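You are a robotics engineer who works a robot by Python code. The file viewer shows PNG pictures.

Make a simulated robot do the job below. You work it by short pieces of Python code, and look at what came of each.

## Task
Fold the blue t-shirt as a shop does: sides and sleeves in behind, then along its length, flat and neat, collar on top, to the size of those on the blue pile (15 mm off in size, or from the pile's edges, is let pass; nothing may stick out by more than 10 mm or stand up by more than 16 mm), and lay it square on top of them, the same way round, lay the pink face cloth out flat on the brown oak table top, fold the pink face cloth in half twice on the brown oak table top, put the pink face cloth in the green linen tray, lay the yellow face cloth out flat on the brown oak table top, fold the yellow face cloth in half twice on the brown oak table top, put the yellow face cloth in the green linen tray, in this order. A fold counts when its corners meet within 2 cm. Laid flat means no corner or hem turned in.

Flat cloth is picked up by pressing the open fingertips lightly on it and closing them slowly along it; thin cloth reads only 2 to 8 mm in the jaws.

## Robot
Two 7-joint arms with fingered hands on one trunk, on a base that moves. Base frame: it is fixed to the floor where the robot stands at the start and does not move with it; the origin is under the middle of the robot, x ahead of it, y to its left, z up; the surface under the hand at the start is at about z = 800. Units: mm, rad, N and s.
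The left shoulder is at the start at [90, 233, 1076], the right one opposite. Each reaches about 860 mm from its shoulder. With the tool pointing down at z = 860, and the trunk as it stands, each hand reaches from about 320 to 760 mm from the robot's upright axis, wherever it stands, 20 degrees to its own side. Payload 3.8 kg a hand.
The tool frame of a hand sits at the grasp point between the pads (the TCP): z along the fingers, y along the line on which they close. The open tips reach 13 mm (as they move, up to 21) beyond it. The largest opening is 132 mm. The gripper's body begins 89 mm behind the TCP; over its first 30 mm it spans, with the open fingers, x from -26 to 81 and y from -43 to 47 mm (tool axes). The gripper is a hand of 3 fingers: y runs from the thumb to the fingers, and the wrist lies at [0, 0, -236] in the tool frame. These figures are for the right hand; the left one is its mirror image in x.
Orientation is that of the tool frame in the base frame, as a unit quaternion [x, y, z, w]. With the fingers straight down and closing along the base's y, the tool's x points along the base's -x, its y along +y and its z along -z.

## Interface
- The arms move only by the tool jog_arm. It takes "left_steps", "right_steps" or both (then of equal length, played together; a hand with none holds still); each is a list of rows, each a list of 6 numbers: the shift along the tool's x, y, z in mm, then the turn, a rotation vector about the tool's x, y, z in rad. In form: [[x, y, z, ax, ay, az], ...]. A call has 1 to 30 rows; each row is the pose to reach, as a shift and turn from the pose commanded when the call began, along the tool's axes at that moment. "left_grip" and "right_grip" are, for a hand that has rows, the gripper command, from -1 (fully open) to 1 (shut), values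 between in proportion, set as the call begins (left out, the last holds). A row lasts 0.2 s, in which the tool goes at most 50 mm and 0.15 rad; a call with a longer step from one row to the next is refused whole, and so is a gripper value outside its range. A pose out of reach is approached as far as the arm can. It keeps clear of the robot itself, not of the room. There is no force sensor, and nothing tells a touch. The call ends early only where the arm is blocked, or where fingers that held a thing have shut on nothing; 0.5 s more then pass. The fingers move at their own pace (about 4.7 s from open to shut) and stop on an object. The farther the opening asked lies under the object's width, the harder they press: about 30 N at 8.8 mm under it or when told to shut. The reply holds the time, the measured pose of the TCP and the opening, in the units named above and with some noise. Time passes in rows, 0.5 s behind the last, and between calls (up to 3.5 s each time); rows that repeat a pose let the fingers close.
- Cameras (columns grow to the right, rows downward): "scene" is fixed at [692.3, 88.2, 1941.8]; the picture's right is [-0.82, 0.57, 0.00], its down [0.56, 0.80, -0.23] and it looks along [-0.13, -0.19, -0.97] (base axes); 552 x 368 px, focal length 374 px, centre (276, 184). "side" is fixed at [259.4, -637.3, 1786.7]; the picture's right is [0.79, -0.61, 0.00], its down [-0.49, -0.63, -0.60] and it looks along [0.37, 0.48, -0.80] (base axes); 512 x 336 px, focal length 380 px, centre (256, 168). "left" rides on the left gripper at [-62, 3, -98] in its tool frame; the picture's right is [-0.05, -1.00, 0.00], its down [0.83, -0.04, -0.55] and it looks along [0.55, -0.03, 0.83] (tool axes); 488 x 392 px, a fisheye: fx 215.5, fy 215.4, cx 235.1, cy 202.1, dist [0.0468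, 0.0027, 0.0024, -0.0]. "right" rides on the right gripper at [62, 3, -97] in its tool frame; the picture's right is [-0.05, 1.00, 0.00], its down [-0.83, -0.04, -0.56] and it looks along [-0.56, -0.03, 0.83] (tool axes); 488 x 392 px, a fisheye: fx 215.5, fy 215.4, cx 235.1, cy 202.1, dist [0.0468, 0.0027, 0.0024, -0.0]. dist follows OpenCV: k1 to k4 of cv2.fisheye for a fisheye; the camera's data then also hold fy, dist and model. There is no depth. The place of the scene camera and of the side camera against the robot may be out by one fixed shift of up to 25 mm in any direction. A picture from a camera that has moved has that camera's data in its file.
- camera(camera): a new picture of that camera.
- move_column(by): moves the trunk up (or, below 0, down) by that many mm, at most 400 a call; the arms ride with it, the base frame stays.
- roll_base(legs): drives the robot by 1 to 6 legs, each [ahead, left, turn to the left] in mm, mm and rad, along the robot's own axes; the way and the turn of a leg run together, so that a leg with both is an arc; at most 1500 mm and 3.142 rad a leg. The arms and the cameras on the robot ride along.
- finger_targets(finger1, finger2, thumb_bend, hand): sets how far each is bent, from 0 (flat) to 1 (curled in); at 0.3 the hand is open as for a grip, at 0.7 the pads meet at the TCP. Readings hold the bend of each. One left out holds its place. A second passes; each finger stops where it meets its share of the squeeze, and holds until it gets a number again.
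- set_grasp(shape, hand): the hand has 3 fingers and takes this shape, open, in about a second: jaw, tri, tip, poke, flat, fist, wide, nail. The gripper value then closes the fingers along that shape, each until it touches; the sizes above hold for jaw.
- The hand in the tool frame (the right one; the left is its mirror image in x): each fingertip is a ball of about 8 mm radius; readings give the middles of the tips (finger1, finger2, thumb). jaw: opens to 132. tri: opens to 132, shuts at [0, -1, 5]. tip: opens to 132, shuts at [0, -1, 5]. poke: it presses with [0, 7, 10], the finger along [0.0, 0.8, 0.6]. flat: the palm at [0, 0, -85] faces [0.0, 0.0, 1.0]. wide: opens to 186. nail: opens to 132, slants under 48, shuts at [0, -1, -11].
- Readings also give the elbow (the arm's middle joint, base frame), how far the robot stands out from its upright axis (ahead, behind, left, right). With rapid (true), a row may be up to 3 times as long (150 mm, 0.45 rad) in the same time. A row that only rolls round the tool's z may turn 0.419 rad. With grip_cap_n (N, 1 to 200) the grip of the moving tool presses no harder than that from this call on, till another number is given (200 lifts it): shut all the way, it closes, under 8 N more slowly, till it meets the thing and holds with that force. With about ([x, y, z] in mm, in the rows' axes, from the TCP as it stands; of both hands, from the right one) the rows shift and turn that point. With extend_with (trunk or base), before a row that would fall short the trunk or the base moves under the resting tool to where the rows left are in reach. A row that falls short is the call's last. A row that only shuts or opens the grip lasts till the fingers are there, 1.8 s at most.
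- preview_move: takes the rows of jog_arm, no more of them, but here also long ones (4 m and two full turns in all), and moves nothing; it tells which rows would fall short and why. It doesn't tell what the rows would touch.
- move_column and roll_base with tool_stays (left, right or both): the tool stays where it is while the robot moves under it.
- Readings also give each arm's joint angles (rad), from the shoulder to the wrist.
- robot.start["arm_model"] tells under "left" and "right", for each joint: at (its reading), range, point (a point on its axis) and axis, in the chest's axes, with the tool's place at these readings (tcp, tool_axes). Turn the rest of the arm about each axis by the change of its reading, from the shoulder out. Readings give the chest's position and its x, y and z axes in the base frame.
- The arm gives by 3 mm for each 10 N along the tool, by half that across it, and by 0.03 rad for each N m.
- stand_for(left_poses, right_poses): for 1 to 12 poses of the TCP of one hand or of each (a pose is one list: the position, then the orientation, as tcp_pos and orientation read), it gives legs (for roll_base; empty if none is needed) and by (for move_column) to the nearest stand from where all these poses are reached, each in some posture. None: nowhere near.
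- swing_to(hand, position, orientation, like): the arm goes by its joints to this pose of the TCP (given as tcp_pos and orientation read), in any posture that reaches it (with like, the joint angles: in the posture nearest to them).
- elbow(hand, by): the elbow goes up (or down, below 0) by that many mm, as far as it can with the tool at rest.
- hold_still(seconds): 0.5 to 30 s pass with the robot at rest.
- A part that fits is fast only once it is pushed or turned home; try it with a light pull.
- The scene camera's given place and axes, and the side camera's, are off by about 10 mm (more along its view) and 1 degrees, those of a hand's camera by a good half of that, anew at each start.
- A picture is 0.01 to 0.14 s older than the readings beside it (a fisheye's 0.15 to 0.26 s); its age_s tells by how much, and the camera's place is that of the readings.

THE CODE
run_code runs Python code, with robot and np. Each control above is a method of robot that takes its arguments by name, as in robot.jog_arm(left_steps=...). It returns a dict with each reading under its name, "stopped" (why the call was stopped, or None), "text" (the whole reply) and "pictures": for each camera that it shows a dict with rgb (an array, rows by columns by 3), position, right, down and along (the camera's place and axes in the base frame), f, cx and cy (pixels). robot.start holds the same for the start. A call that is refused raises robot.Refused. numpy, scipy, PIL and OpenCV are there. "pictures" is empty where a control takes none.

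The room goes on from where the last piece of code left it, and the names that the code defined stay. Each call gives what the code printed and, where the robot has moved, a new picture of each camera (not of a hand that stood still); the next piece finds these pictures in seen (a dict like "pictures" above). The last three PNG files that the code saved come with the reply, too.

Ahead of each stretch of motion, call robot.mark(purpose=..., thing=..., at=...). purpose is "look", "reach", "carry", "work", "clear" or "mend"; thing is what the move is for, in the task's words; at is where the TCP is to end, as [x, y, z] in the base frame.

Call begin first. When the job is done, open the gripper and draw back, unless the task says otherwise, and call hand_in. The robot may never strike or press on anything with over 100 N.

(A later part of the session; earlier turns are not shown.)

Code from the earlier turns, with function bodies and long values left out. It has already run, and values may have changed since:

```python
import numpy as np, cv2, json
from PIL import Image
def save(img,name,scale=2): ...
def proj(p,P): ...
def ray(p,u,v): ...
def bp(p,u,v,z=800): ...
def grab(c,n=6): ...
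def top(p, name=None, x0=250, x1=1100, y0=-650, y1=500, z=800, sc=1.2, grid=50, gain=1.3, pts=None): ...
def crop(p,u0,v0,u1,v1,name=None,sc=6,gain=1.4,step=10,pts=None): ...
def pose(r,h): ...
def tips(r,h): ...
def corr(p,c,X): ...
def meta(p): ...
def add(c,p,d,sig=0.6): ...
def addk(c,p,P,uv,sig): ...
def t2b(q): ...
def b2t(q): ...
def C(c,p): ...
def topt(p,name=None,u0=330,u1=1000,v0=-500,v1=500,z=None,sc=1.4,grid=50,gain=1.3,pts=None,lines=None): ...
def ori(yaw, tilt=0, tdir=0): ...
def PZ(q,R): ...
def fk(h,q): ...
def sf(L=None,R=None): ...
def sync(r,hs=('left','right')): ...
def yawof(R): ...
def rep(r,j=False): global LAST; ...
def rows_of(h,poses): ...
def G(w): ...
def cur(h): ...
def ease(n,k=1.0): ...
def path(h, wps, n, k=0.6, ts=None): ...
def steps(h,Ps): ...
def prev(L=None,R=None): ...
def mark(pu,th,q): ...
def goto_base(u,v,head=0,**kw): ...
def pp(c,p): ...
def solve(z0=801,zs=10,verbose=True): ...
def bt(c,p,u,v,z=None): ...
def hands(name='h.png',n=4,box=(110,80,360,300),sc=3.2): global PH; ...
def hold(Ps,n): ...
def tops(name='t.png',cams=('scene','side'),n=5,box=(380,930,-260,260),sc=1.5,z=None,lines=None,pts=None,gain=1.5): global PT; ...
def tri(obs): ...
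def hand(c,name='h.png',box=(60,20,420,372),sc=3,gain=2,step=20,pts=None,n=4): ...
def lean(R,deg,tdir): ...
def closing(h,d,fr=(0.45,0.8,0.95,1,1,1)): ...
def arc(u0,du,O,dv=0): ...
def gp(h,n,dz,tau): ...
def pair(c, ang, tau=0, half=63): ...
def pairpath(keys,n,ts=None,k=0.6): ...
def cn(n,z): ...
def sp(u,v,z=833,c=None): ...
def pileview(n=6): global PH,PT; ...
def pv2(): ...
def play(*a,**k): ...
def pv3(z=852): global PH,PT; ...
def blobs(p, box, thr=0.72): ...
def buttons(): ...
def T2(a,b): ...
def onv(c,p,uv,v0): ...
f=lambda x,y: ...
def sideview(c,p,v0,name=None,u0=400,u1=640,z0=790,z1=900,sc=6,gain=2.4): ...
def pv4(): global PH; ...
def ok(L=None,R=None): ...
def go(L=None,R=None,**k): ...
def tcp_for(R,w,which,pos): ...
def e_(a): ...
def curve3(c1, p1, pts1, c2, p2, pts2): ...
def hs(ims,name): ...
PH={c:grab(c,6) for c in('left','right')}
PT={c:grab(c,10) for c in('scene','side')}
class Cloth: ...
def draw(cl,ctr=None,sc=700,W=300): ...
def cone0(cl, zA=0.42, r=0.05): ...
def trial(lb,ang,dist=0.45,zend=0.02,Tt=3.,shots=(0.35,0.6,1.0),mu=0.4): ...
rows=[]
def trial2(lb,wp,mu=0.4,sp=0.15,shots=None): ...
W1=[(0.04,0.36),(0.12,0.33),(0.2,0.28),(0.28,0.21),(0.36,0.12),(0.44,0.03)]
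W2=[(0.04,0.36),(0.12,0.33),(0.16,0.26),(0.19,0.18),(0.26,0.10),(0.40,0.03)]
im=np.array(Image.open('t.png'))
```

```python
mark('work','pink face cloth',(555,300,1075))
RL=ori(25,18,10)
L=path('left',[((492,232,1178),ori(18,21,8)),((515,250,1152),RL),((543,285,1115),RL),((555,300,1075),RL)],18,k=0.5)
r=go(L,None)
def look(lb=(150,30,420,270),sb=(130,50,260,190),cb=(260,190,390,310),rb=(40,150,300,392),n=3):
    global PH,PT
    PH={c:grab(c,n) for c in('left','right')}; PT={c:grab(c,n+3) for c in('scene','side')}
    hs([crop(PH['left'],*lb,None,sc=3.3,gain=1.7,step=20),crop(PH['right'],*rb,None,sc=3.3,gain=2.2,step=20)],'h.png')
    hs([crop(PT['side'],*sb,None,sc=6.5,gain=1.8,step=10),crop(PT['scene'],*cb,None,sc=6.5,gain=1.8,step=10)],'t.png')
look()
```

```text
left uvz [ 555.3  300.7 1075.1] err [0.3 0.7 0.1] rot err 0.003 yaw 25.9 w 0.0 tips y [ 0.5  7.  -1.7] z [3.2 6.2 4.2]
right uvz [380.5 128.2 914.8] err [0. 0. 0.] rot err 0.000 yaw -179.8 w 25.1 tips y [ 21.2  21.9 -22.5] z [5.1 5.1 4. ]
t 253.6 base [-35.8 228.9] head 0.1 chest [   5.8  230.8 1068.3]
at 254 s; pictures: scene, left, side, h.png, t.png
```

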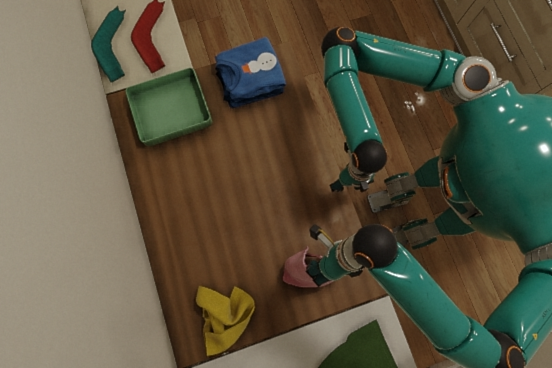

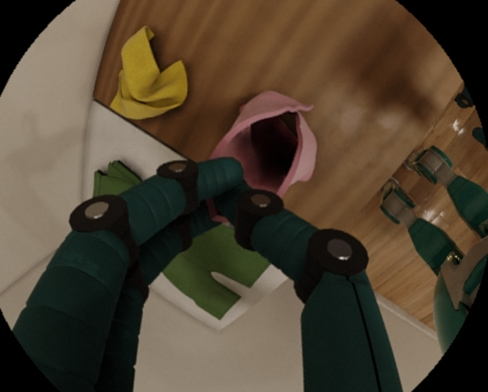

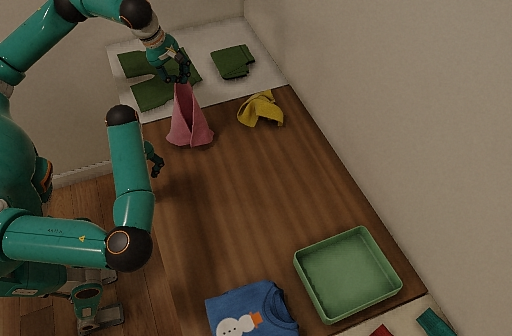

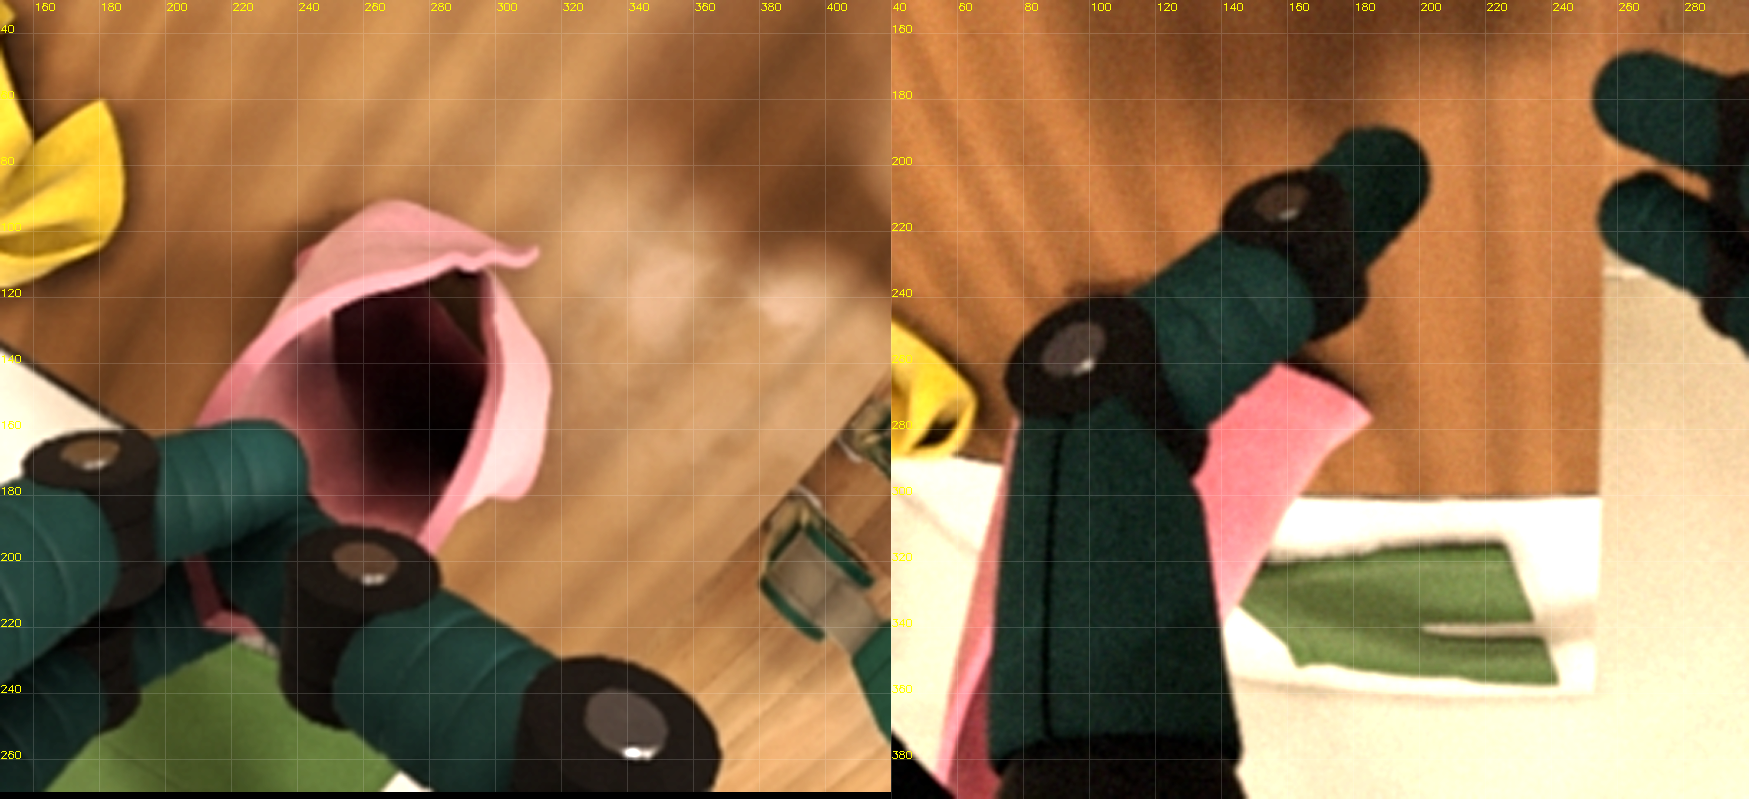

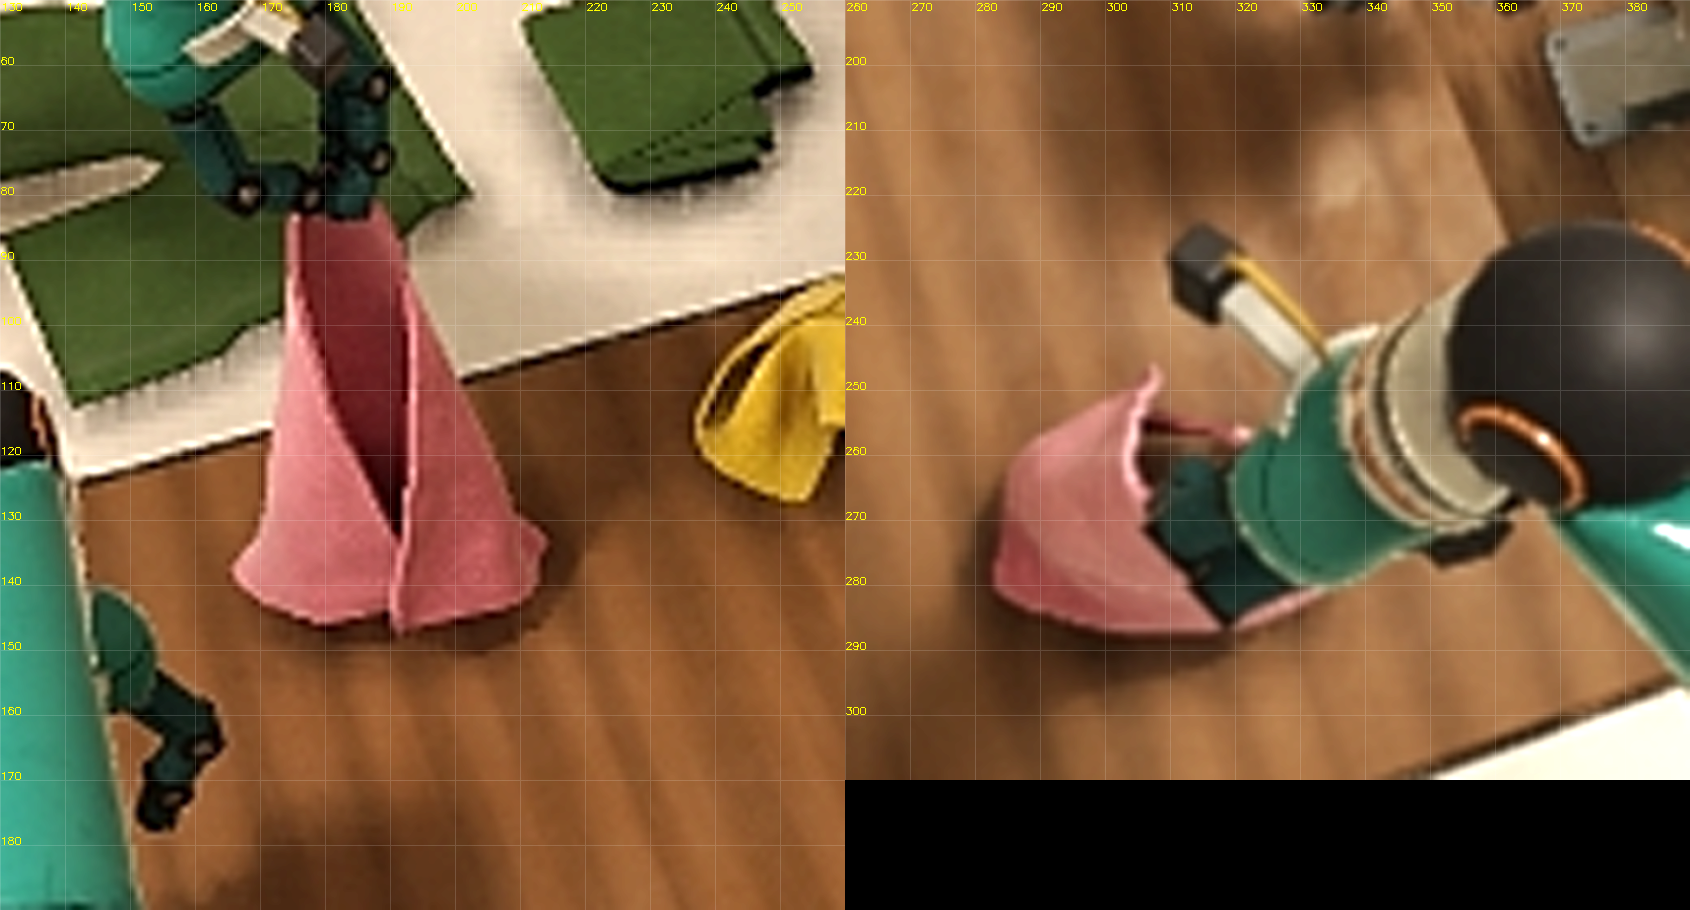

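```python
obs=[('left',PH['left'],(313,106)),('right',PH['right'],(185.5,276)),('side',PT['side'],(191.3,147)),('scene',PT['scene'],(307.7,246))]
D_=b2t(tri(obs)); print('D',D_,[np.round(proj(C(c,p),t2b(D_))-q,1) for c,p,q in obs])
print('AD',curve3('right',PH['right'],[(184,278),(176,282),(170,289),(163,302),(153,320),(145,335)],'side',PT['side'],[(191,147),(190.3,141),(191.5,135),(193,122),(193.5,108),(193,97)]))
print('DC',curve3('right',PH['right'],[(182,271),(174,266),(165,262),(158,260)],'side',PT['side'],[(191,147),(198,145.5),(205,144),(211,142),(213,139)]))
print('AB',curve3('left',PH['left'],[(297,116),(299,130),(300,150),(295,170)],'side',PT['side'],[(191,133),(186,122),(181,110),(177,98),(175,85)]))
print('rimB',curve3('left',PH['left'],[(303,117),(310,130),(316,145),(315,165),(308,180)],'side',PT['side'],[(190,144),(180,146),(172,143.5),(166,138)]))
```

```text
D [511.9 254.6 847.1] [array([ 9.2, 13.7]), array([-53.8, -18.7]), array([-7.6, -0.6]), array([8.9, 0.9])]
AD [[478.6 376.5 795.   23.6]
 [496.9 390.1 795.   20.1]
 [515.9 416.1 795.   17.4]
 [548.6 473.3 795.   13.1]
 [586.7 526.9 817.2   8.3]
 [572.1 472.2 873.5  10.9]]
DC [[477.1 355.  795.   24. ]
 [487.6 340.8 795.   19.5]
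 [500.3 330.1 795.   15. ]
 [511.1 325.  795.   11.8]]
AB [[ 544.2  266.8  888.8    0. ]
 [ 536.   272.7  943.8    0. ]
 [ 529.9  278.   996.8    0. ]
 [ 528.3  284.7 1025.8    0. ]]
rimB [[535.4 267.6 834.5   0.3]
 [515.4 278.7 824.5   0.2]
 [493.9 293.1 819.    0.1]
 [475.2 321.1 815.5   0.1]
 [465.9 352.9 802.5   0.7]]
at 254 s; pictures: none, as the robot has not moved
```

```python
obs=[obs[0],obs[2],obs[3]]
D_=b2t(tri(obs)); print('D',D_,[np.round(proj(C(c,p),t2b(D_))-q,1) for c,p,q in obs])
print('AD',curve3('left',PH['left'],[(310,110),(304,110),(297,108.5),(289,109.5),(278,111.5),(262,116),(245,123)],'side',PT['side'],[(191,147),(190.3,141),(191.5,135),(192.3,126),(193.3,120),(193.5,108),(193,97),(191,88)]))
print('DC',curve3('left',PH['left'],[(305,106),(295,101),(282,95),(270,90.5),(258,94)],'side',PT['side'],[(191,147),(198,145.5),(205,144),(211,142),(213,139),(213,133)]))
hs([crop(PH['left'],240,75,340,160,None,sc=9,gain=1.7,step=10),crop(PT['scene'],285,235,335,285,None,sc=15,gain=1.8,step=10)],'h.png')
```

```text
D [533.8 245.1 844.8] [array([-0.2, -1. ]), array([-0.,  0.]), array([0.4, 0.2])]
AD [[ 532.7  253.4  835.8    0.4]
 [ 540.9  256.5  877.     0. ]
 [ 549.1  258.1  909.     0. ]
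 [ 555.4  262.4  928.8    0. ]
 [ 562.2  267.7  952.8    0. ]
 [ 568.8  273.6  987.5    0. ]
 [ 573.2  279.4 1014.5    0.1]]
DC [[541.8 252.6 835.5   0. ]
 [557.6 254.6 831.5   0.1]
 [578.5 257.5 825.8   0.1]
 [597.7 261.2 822.2   0. ]
 [612.1 275.8 814.8   0. ]]
at 254 s; pictures: h.png
```

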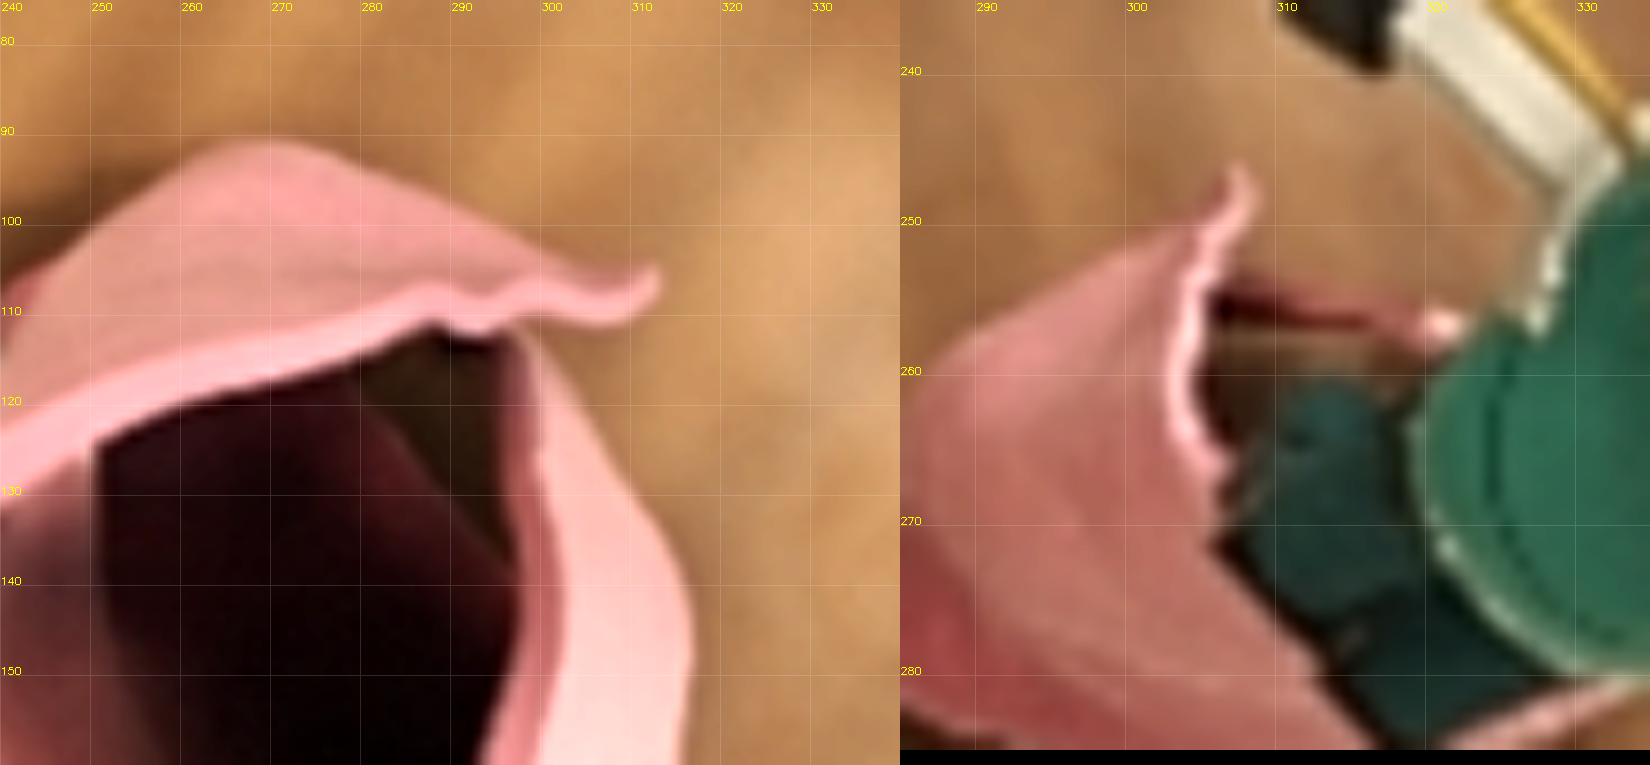

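```python
mark('reach','pink face cloth second corner',(505,195,880))
L=path('left',[((558,312,1050),None)],9)
RR=ori(160,20,70)
R=path('right',[((505,180,885),RR)],9)
r=go(L,R,wr=24)
look(lb=(200,50,380,230),rb=(100,130,340,380))
```

```text
left uvz [ 557.9  312.  1050. ] err [-0.1 -0.   0. ] rot err 0.003 yaw 25.9 w 0.0 tips y [ 0.5  7.  -1.7] z [3.2 6.2 4.2]
right uvz [505.6 179.2 885.1] err [ 0.6 -0.8  0.1] rot err 0.005 yaw 160.1 w 23.2 tips y [ 20.1  19.7 -21. ] z [5.1 4.9 3.3]
t 256.3 base [-35.8 228.9] head 0.1 chest [   5.9  230.8 1068.3]
at 256 s; pictures: scene, right, left, side, h.png, t.png
```

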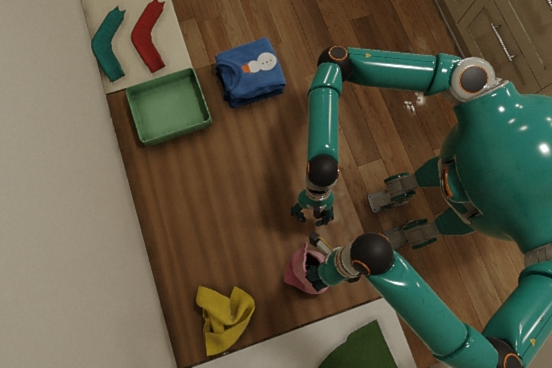

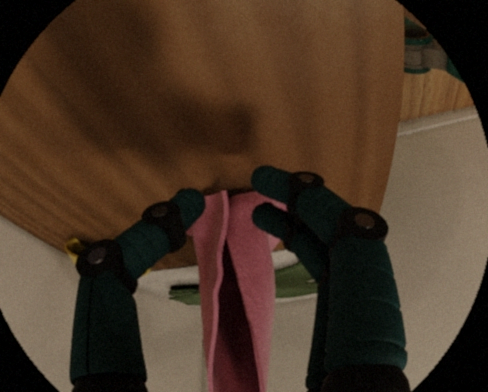

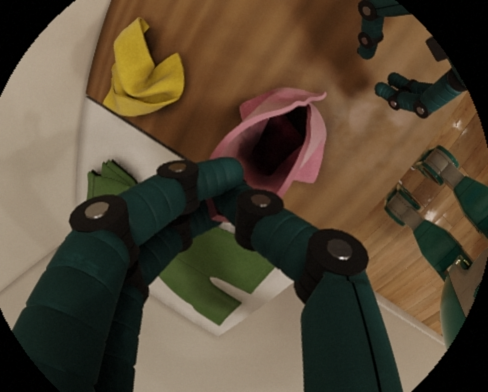

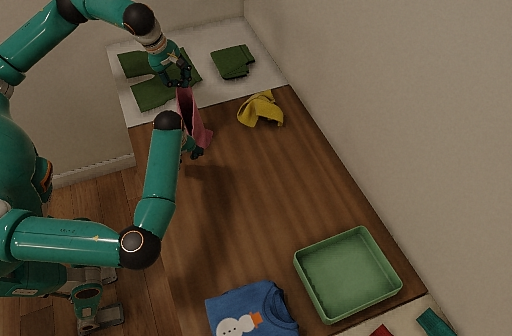

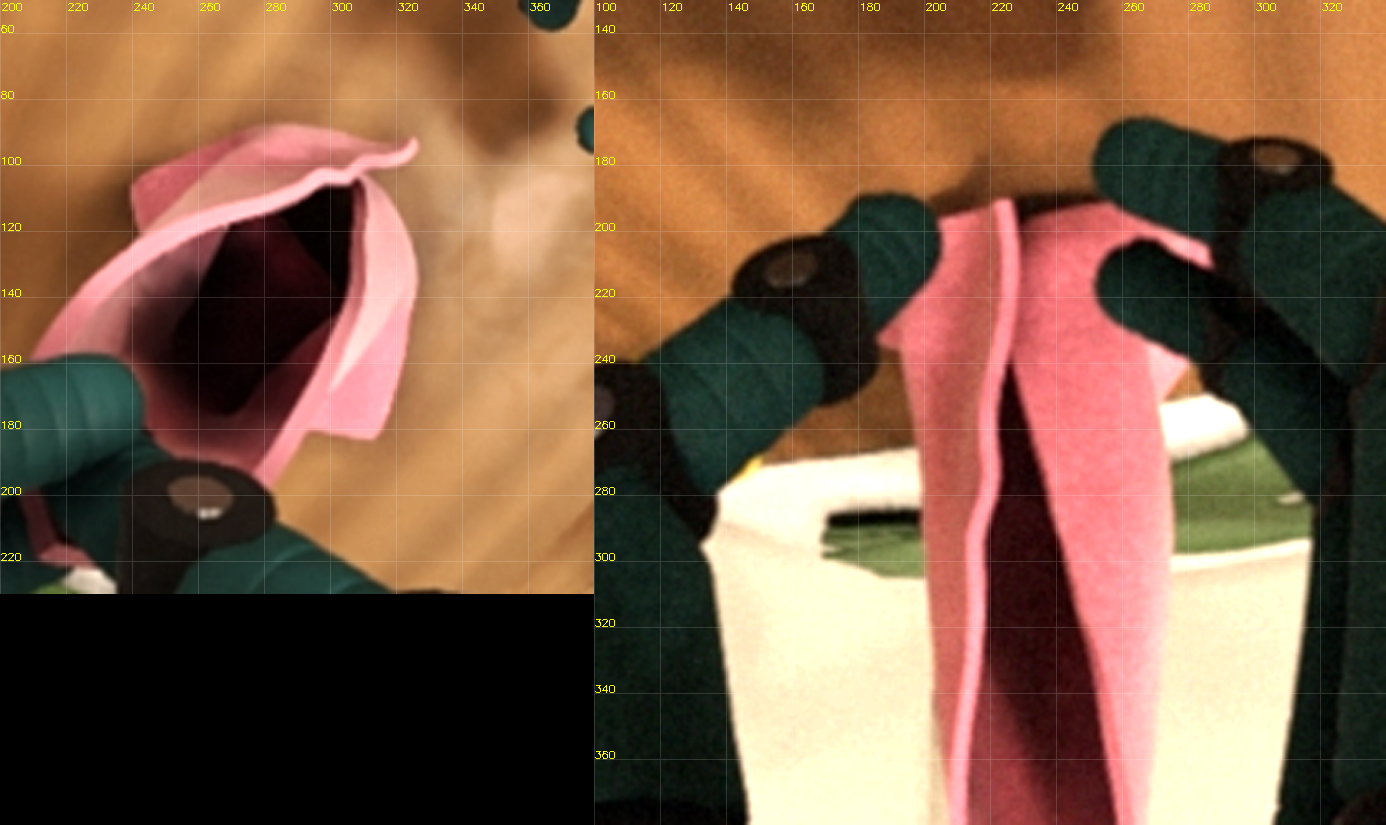

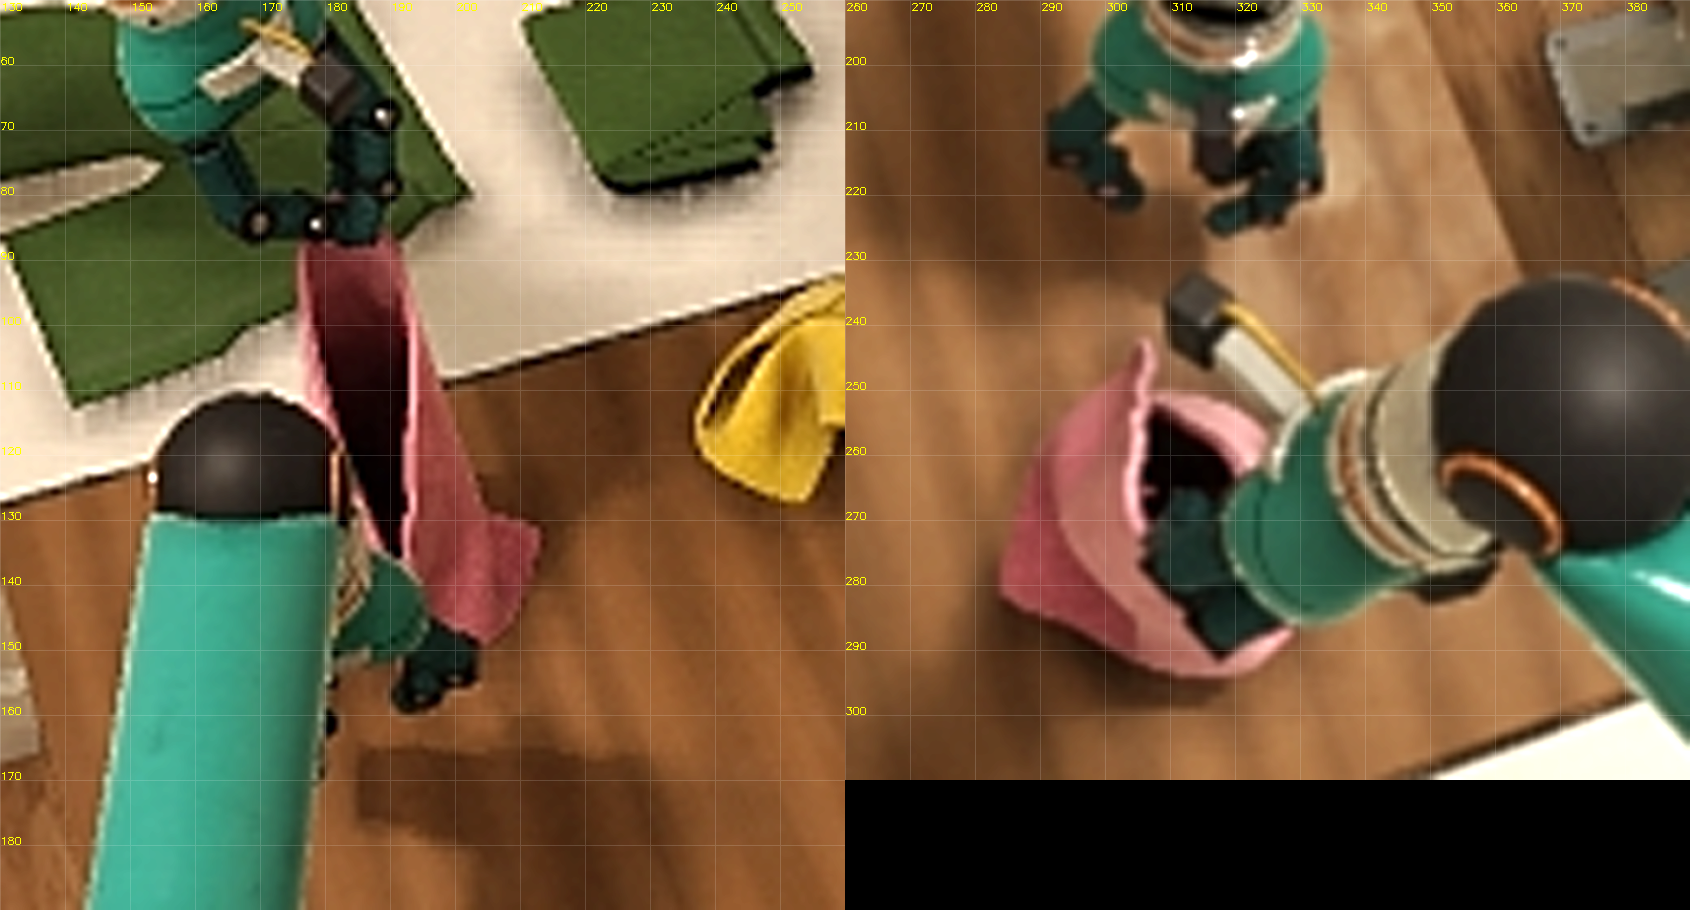

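```python
obs=[('left',PH['left'],(325,92)),('right',PH['right'],(224,190.5)),('scene',PT['scene'],(306,242))]
D_=b2t(tri(obs)); print('D',D_,[np.round(proj(C(c,p),t2b(D_))-q,1) for c,p,q in obs])
print('AD',curve3('right',PH['right'],[(226,205),(223,228),(220,250),(220,275),(216,295)],'left',PH['left'],[(325,92),(322,97),(310,100),(304,103),(298,103),(290,108),(270,114),(250,120)]))
print('rimB',curve3('right',PH['right'],[(230,196),(242,193.5),(256,192),(270,198)],'left',PH['left'],[(308,102),(315,107),(322,119),(326,135),(324,155),(320,170)]))
print('AB',curve3('right',PH['right'],[(227,242),(234,265),(241,295)],'left',PH['left'],[(308,102),(309,115),(309,135),(305,155)]))
print('DC',curve3('right',PH['right'],[(215,194),(207,196)],'left',PH['left'],[(325,92),(316,95),(303,91),(287,87),(272,91)]))
```

```text
D [533.2 232.  825.7] [array([ 0.2, -0.4]), array([-0.1, -0. ]), array([0.1, 0.2])]
AD [[533.7 237.6 838.2   0. ]
 [535.3 235.1 862.8   0.1]
 [551.  261.7 869.    0. ]
 [550.2 260.5 893.8   0.1]
 [562.2 276.5 907.5   0.2]]
rimB [[538.1 256.9 812.8   0.1]
 [525.9 260.3 811.    0.2]
 [512.6 266.9 808.5   0.2]
 [500.7 277.6 812.8   0.3]]
AB [[543.  260.1 863.    0.2]
 [538.8 265.5 884.5   0.1]
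 [535.5 271.7 911.    0.4]]
DC [[549.2 244.7 815.2   0.1]
 [560.6 248.3 811.5   0.1]]
at 256 s; pictures: none, as the robot has not moved
```

```python
RR=ori(163,33,70); Pp=np.array([539.5,243,835]); gD=Pp-b2t(RR.apply([0,0,4.5]))
mark('reach','pink face cloth second corner',gD)
R=path('right',[(gD-26*e_(65)+[0,0,4],RR)],7)
r=go(None,R,wr=17)
PH={c:grab(c,4) for c in('left','right')}
hs([crop(PH['left'],260,40,400,170,None,sc=6,gain=1.7,step=20),crop(PH['right'],150,130,310,290,None,sc=5,gain=2.2,step=20)],'h.png')
```

```text
left uvz [ 557.9  312.1 1049.9] err [-0.1  0.1 -0.1] rot err 0.003 yaw 25.9 w 0.0 tips y [ 0.5  7.  -1.7] z [3.2 6.2 4.2]
right uvz [528.4 216.6 842.9] err [ 0.7 -0.5  0.1] rot err 0.004 yaw 162.4 w 17.7 tips y [ 15.9  16.7 -17.3] z [5.5 5.4 4.5]
t 258.2 base [-35.8 228.9] head 0.1 chest [   6.   230.5 1067.1]
at 258 s; pictures: scene, right, side, h.png
```

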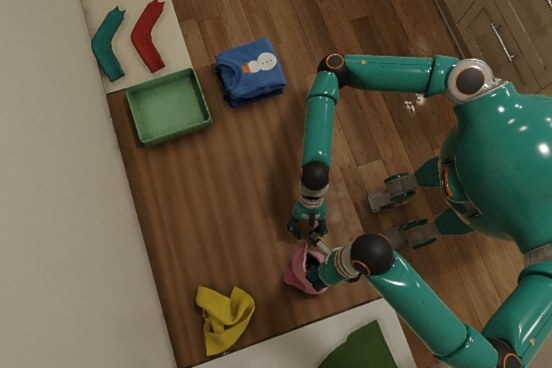

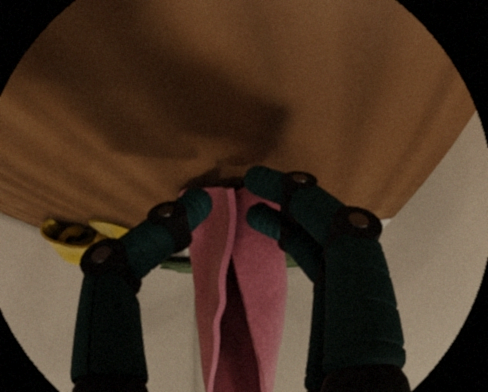

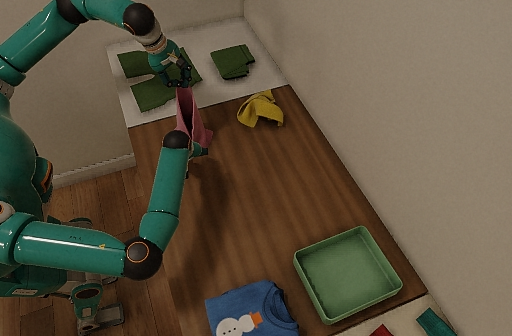

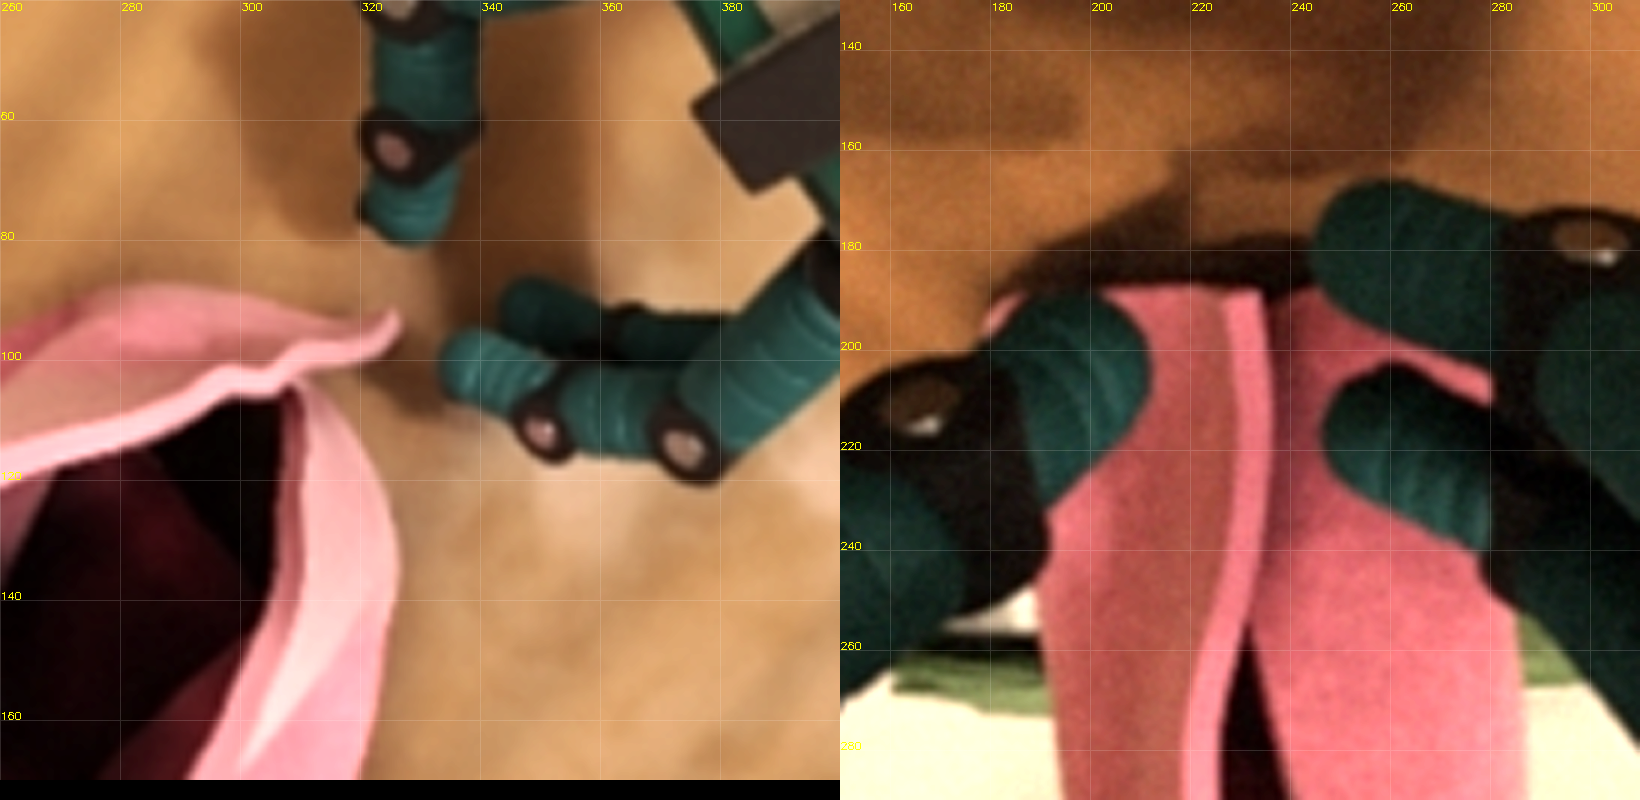

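```python
R=path('right',[(gD+2.5*e_(60),RR)],5)
r=go(None,R)
PH={c:grab(c,4) for c in('left','right')}
hs([crop(PH['left'],260,40,400,170,None,sc=6,gain=1.7,step=20),crop(PH['right'],150,130,310,290,None,sc=5,gain=2.2,step=20)],'h.png')
```

```text
left uvz [ 557.9  312.1 1049.8] err [-0.1  0.1 -0.2] rot err 0.003 yaw 25.9 w 0.0 tips y [ 0.5  7.  -1.7] z [3.2 6.2 4.2]
right uvz [539.8 243.2 838.7] err [-0.1  0.3 -0.1] rot err 0.003 yaw 162.4 w 17.7 tips y [ 15.9  16.7 -17.3] z [5.5 5.4 4.5]
t 259.6 base [-35.8 228.9] head 0.1 chest [   6.1  230.6 1067.1]
at 260 s; pictures: scene, right, side, h.png
```

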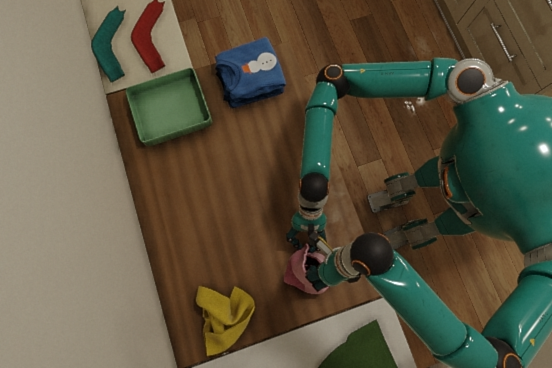

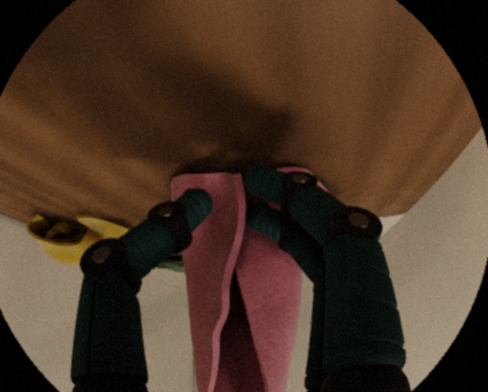

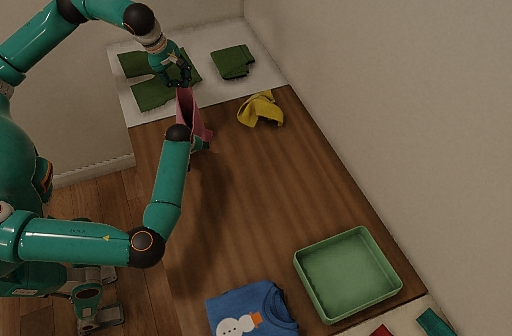

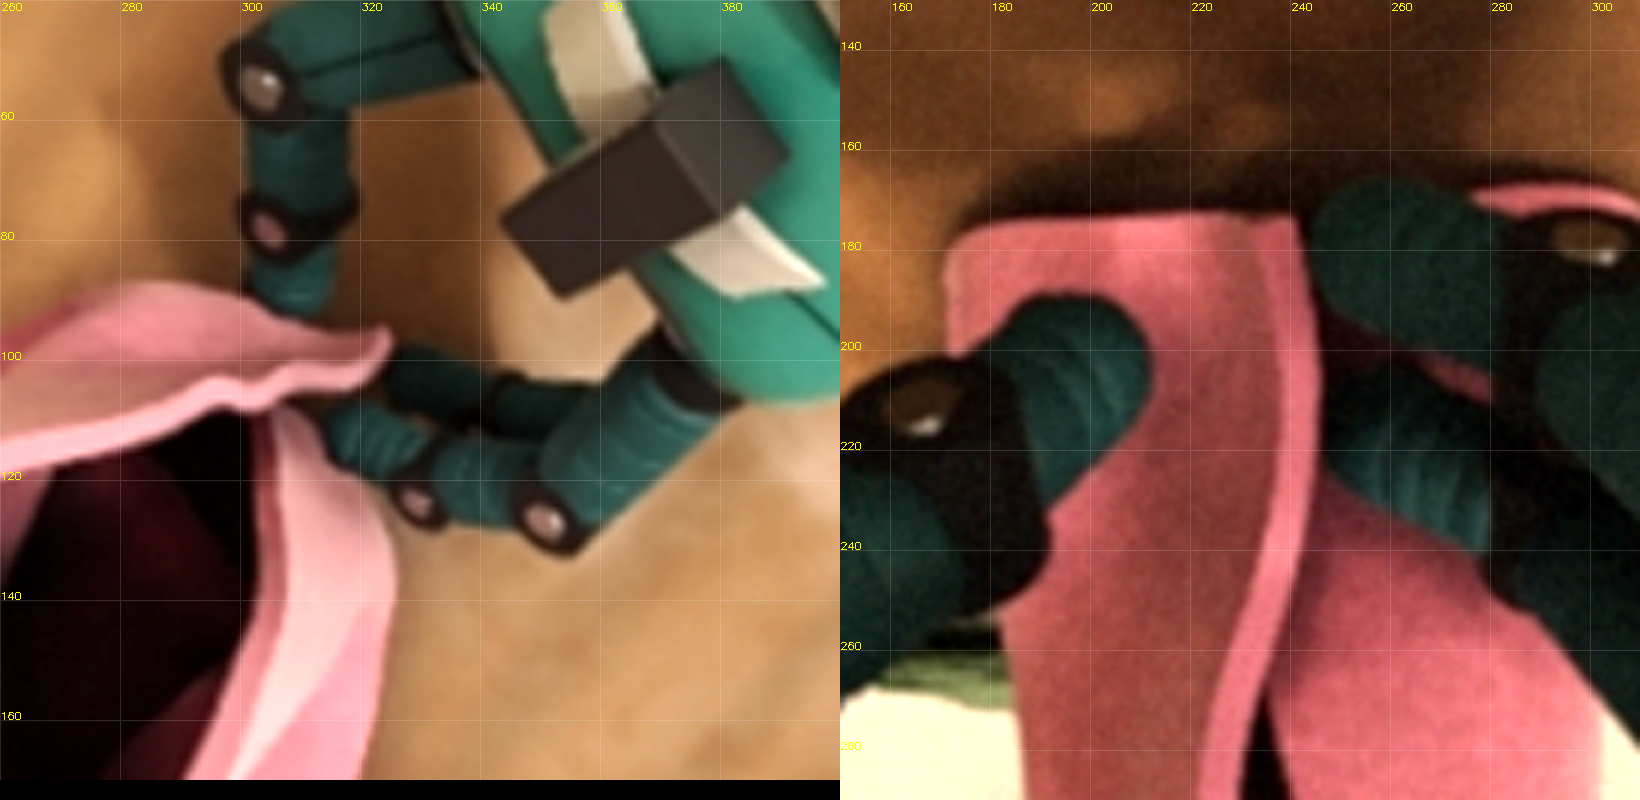

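```python
mark('work','pink face cloth',(535,160,900))
R=closing('right',1.5*e_(73),fr=(1,1,1,1))
r=go(None,R,wr=0,grip_cap_n=12)
p0=cur('right')[0]
R=path('right',[((548,200,872),None),((552,150,925),ori(172,30,85))],8)
L=path('left',[((558,312,1065),None)],8)
r=go(L,R)
look(lb=(150,0,420,240),rb=(100,130,340,380))
```

```text
left uvz [ 558.   312.  1049.8] err [-0.  -0.  -0.2] rot err 0.003 yaw 25.9 w 0.0 tips y [ 0.5  7.  -1.7] z [3.2 6.2 4.2]
right uvz [540.2 243.8 838.8] err [-0.2 -0.5  0. ] rot err 0.004 yaw 162.4 w 0.0 tips y [ 5.4  5.9 -8.7] z [6.4 6.4 6.3]
t 261.1 base [-35.8 228.9] head 0.1 chest [   6.   230.5 1067.1]
left uvz [ 558.2  312.1 1064.5] err [ 0.2  0.1 -0.5] rot err 0.002 yaw 25.8 w 0.0 tips y [ 0.5  7.  -1.7] z [3.2 6.2 4.2]
right uvz [551.8 149.6 924.6] err [-0.2 -0.4 -0.4] rot err 0.001 yaw 172.5 w 0.0 tips y [ 2.5  5.2 -7.9] z [6.3 6.3 5.7]
t 263.1 base [-35.7 228.8] head 0.1 chest [   5.9  230.5 1067.6]
at 264 s; pictures: scene, right, left, side, h.png, t.png
```

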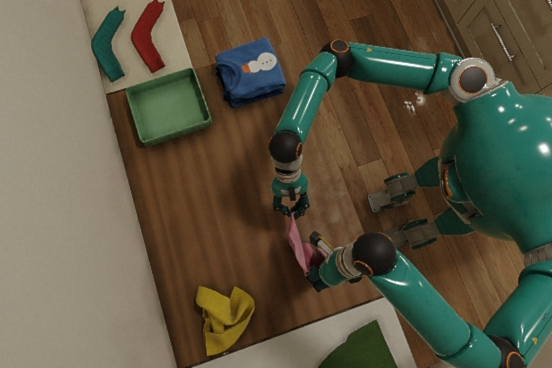

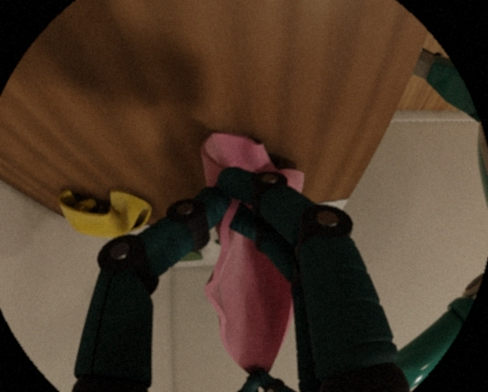

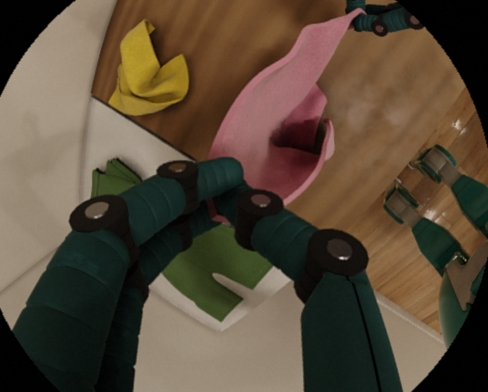

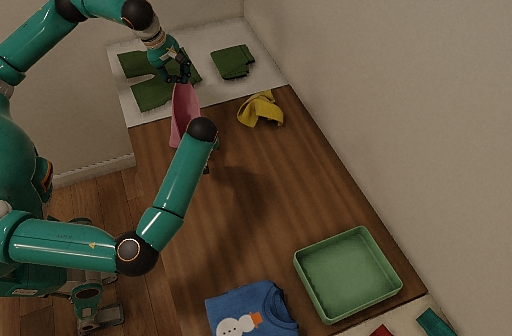

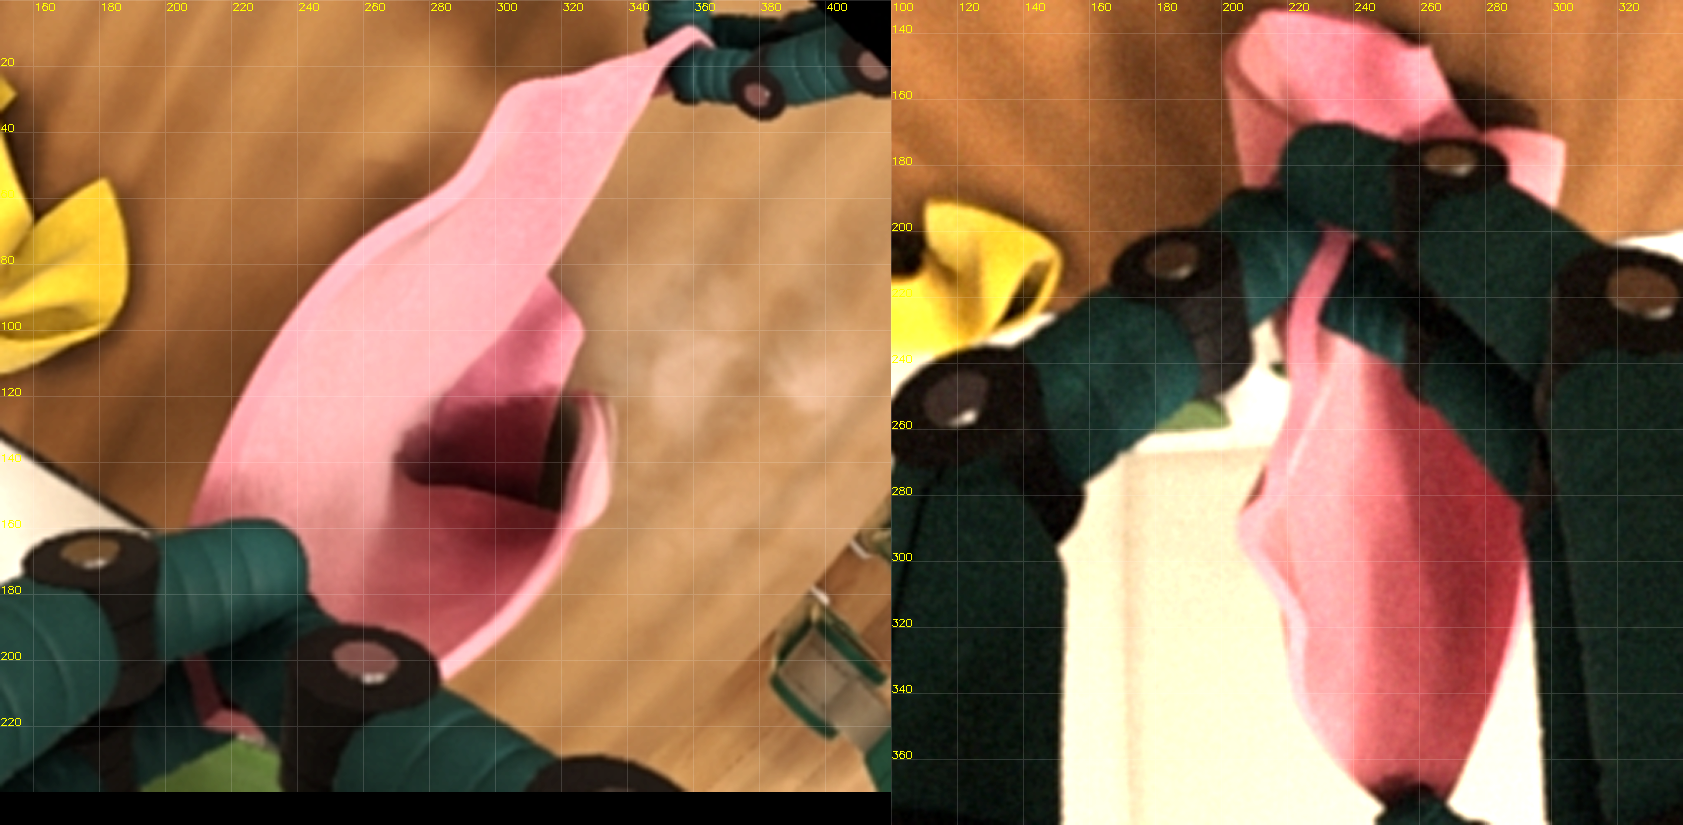

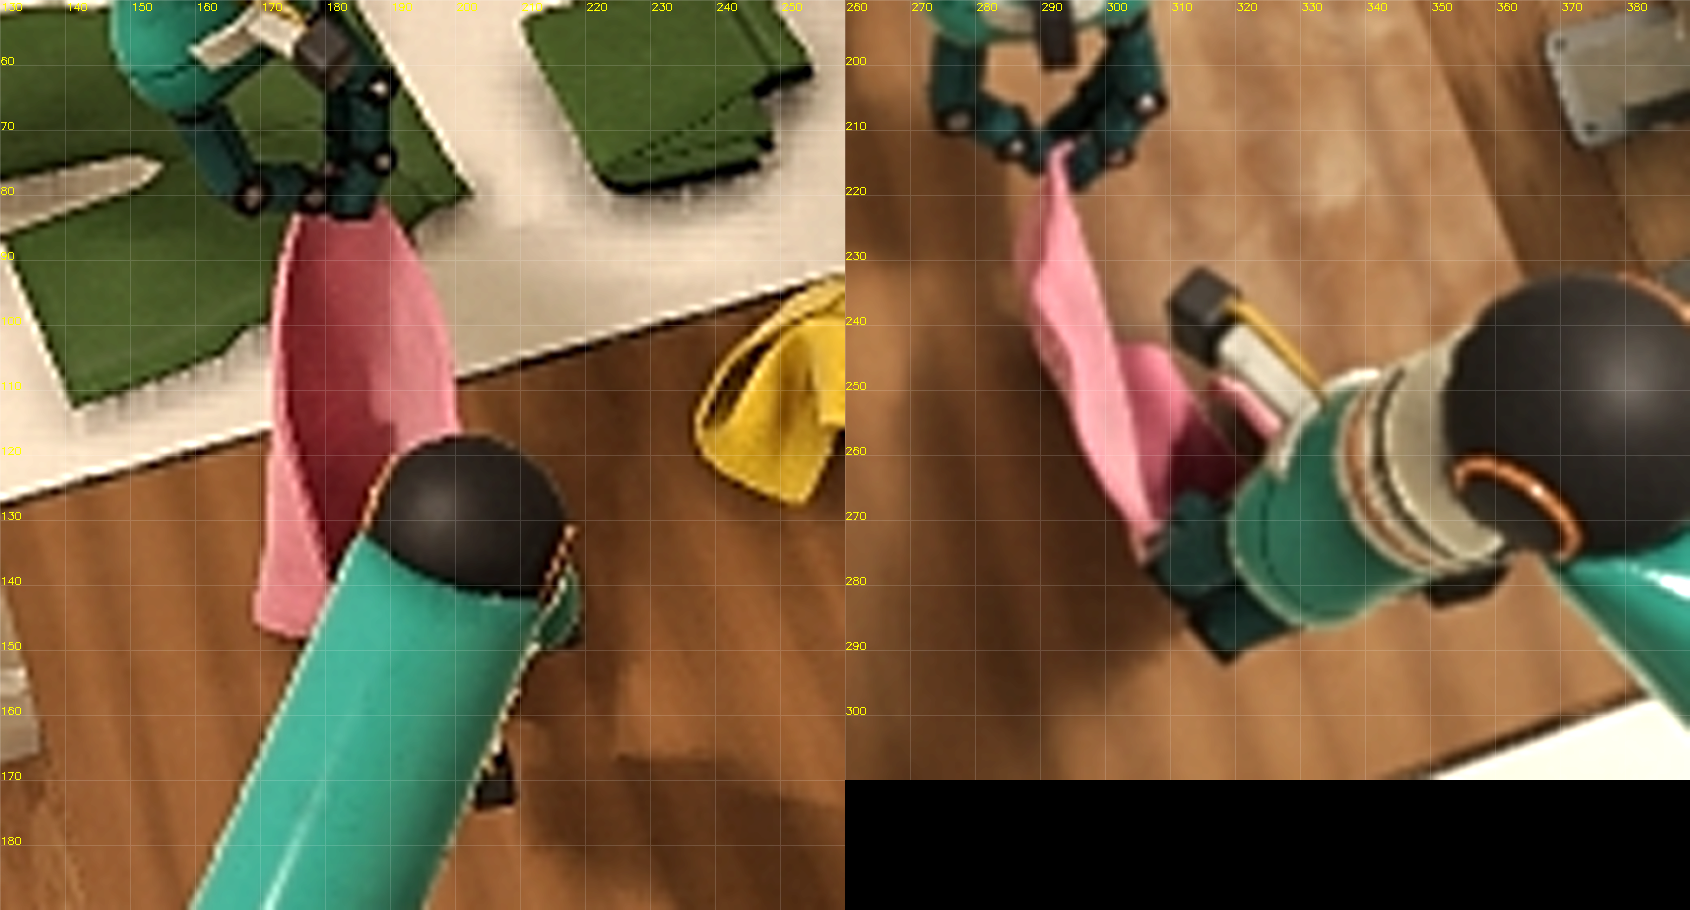

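```python
mark('work','pink face cloth',(575,117,1110))
RL=lean(ori(5,12,-90),18,0); RR=lean(ori(180,5,90),18,0)
L=path('left',[((565,325,1092),ori(16,18,-10)),((575,340,1112),RL)],12)
R=path('right',[((562,122,1005),lean(ori(176,18,88),8,0)),((575,117,1112),RR)],12)
print([int(np.linalg.norm(a[0]-b[0])) for a,b in zip(L,R)])
r=go(L,R)
look(lb=(100,0,420,260),rb=(100,100,340,380),sb=(130,50,260,190),cb=(240,170,370,310),n=1)
```

```text
[215, 216, 218, 221, 222, 221, 220, 220, 220, 221, 222, 223]
left uvz [ 575.   340.7 1111.9] err [-0.   0.7 -0.1] rot err 0.005 yaw 5.2 w 0.0 tips y [ 0.5  7.  -1.7] z [3.2 6.2 4.2]
right uvz [ 574.6  117.7 1112.3] err [-0.4  0.7  0.3] rot err 0.005 yaw -180.0 w 0.0 tips y [ 2.5  3.2 -7.9] z [6.3 5.2 5.7]
t 267.1 base [-35.7 228.8] head 0.1 chest [   5.9  230.5 1067.4]
at 269 s; pictures: scene, right, left, side, h.png, t.png
```

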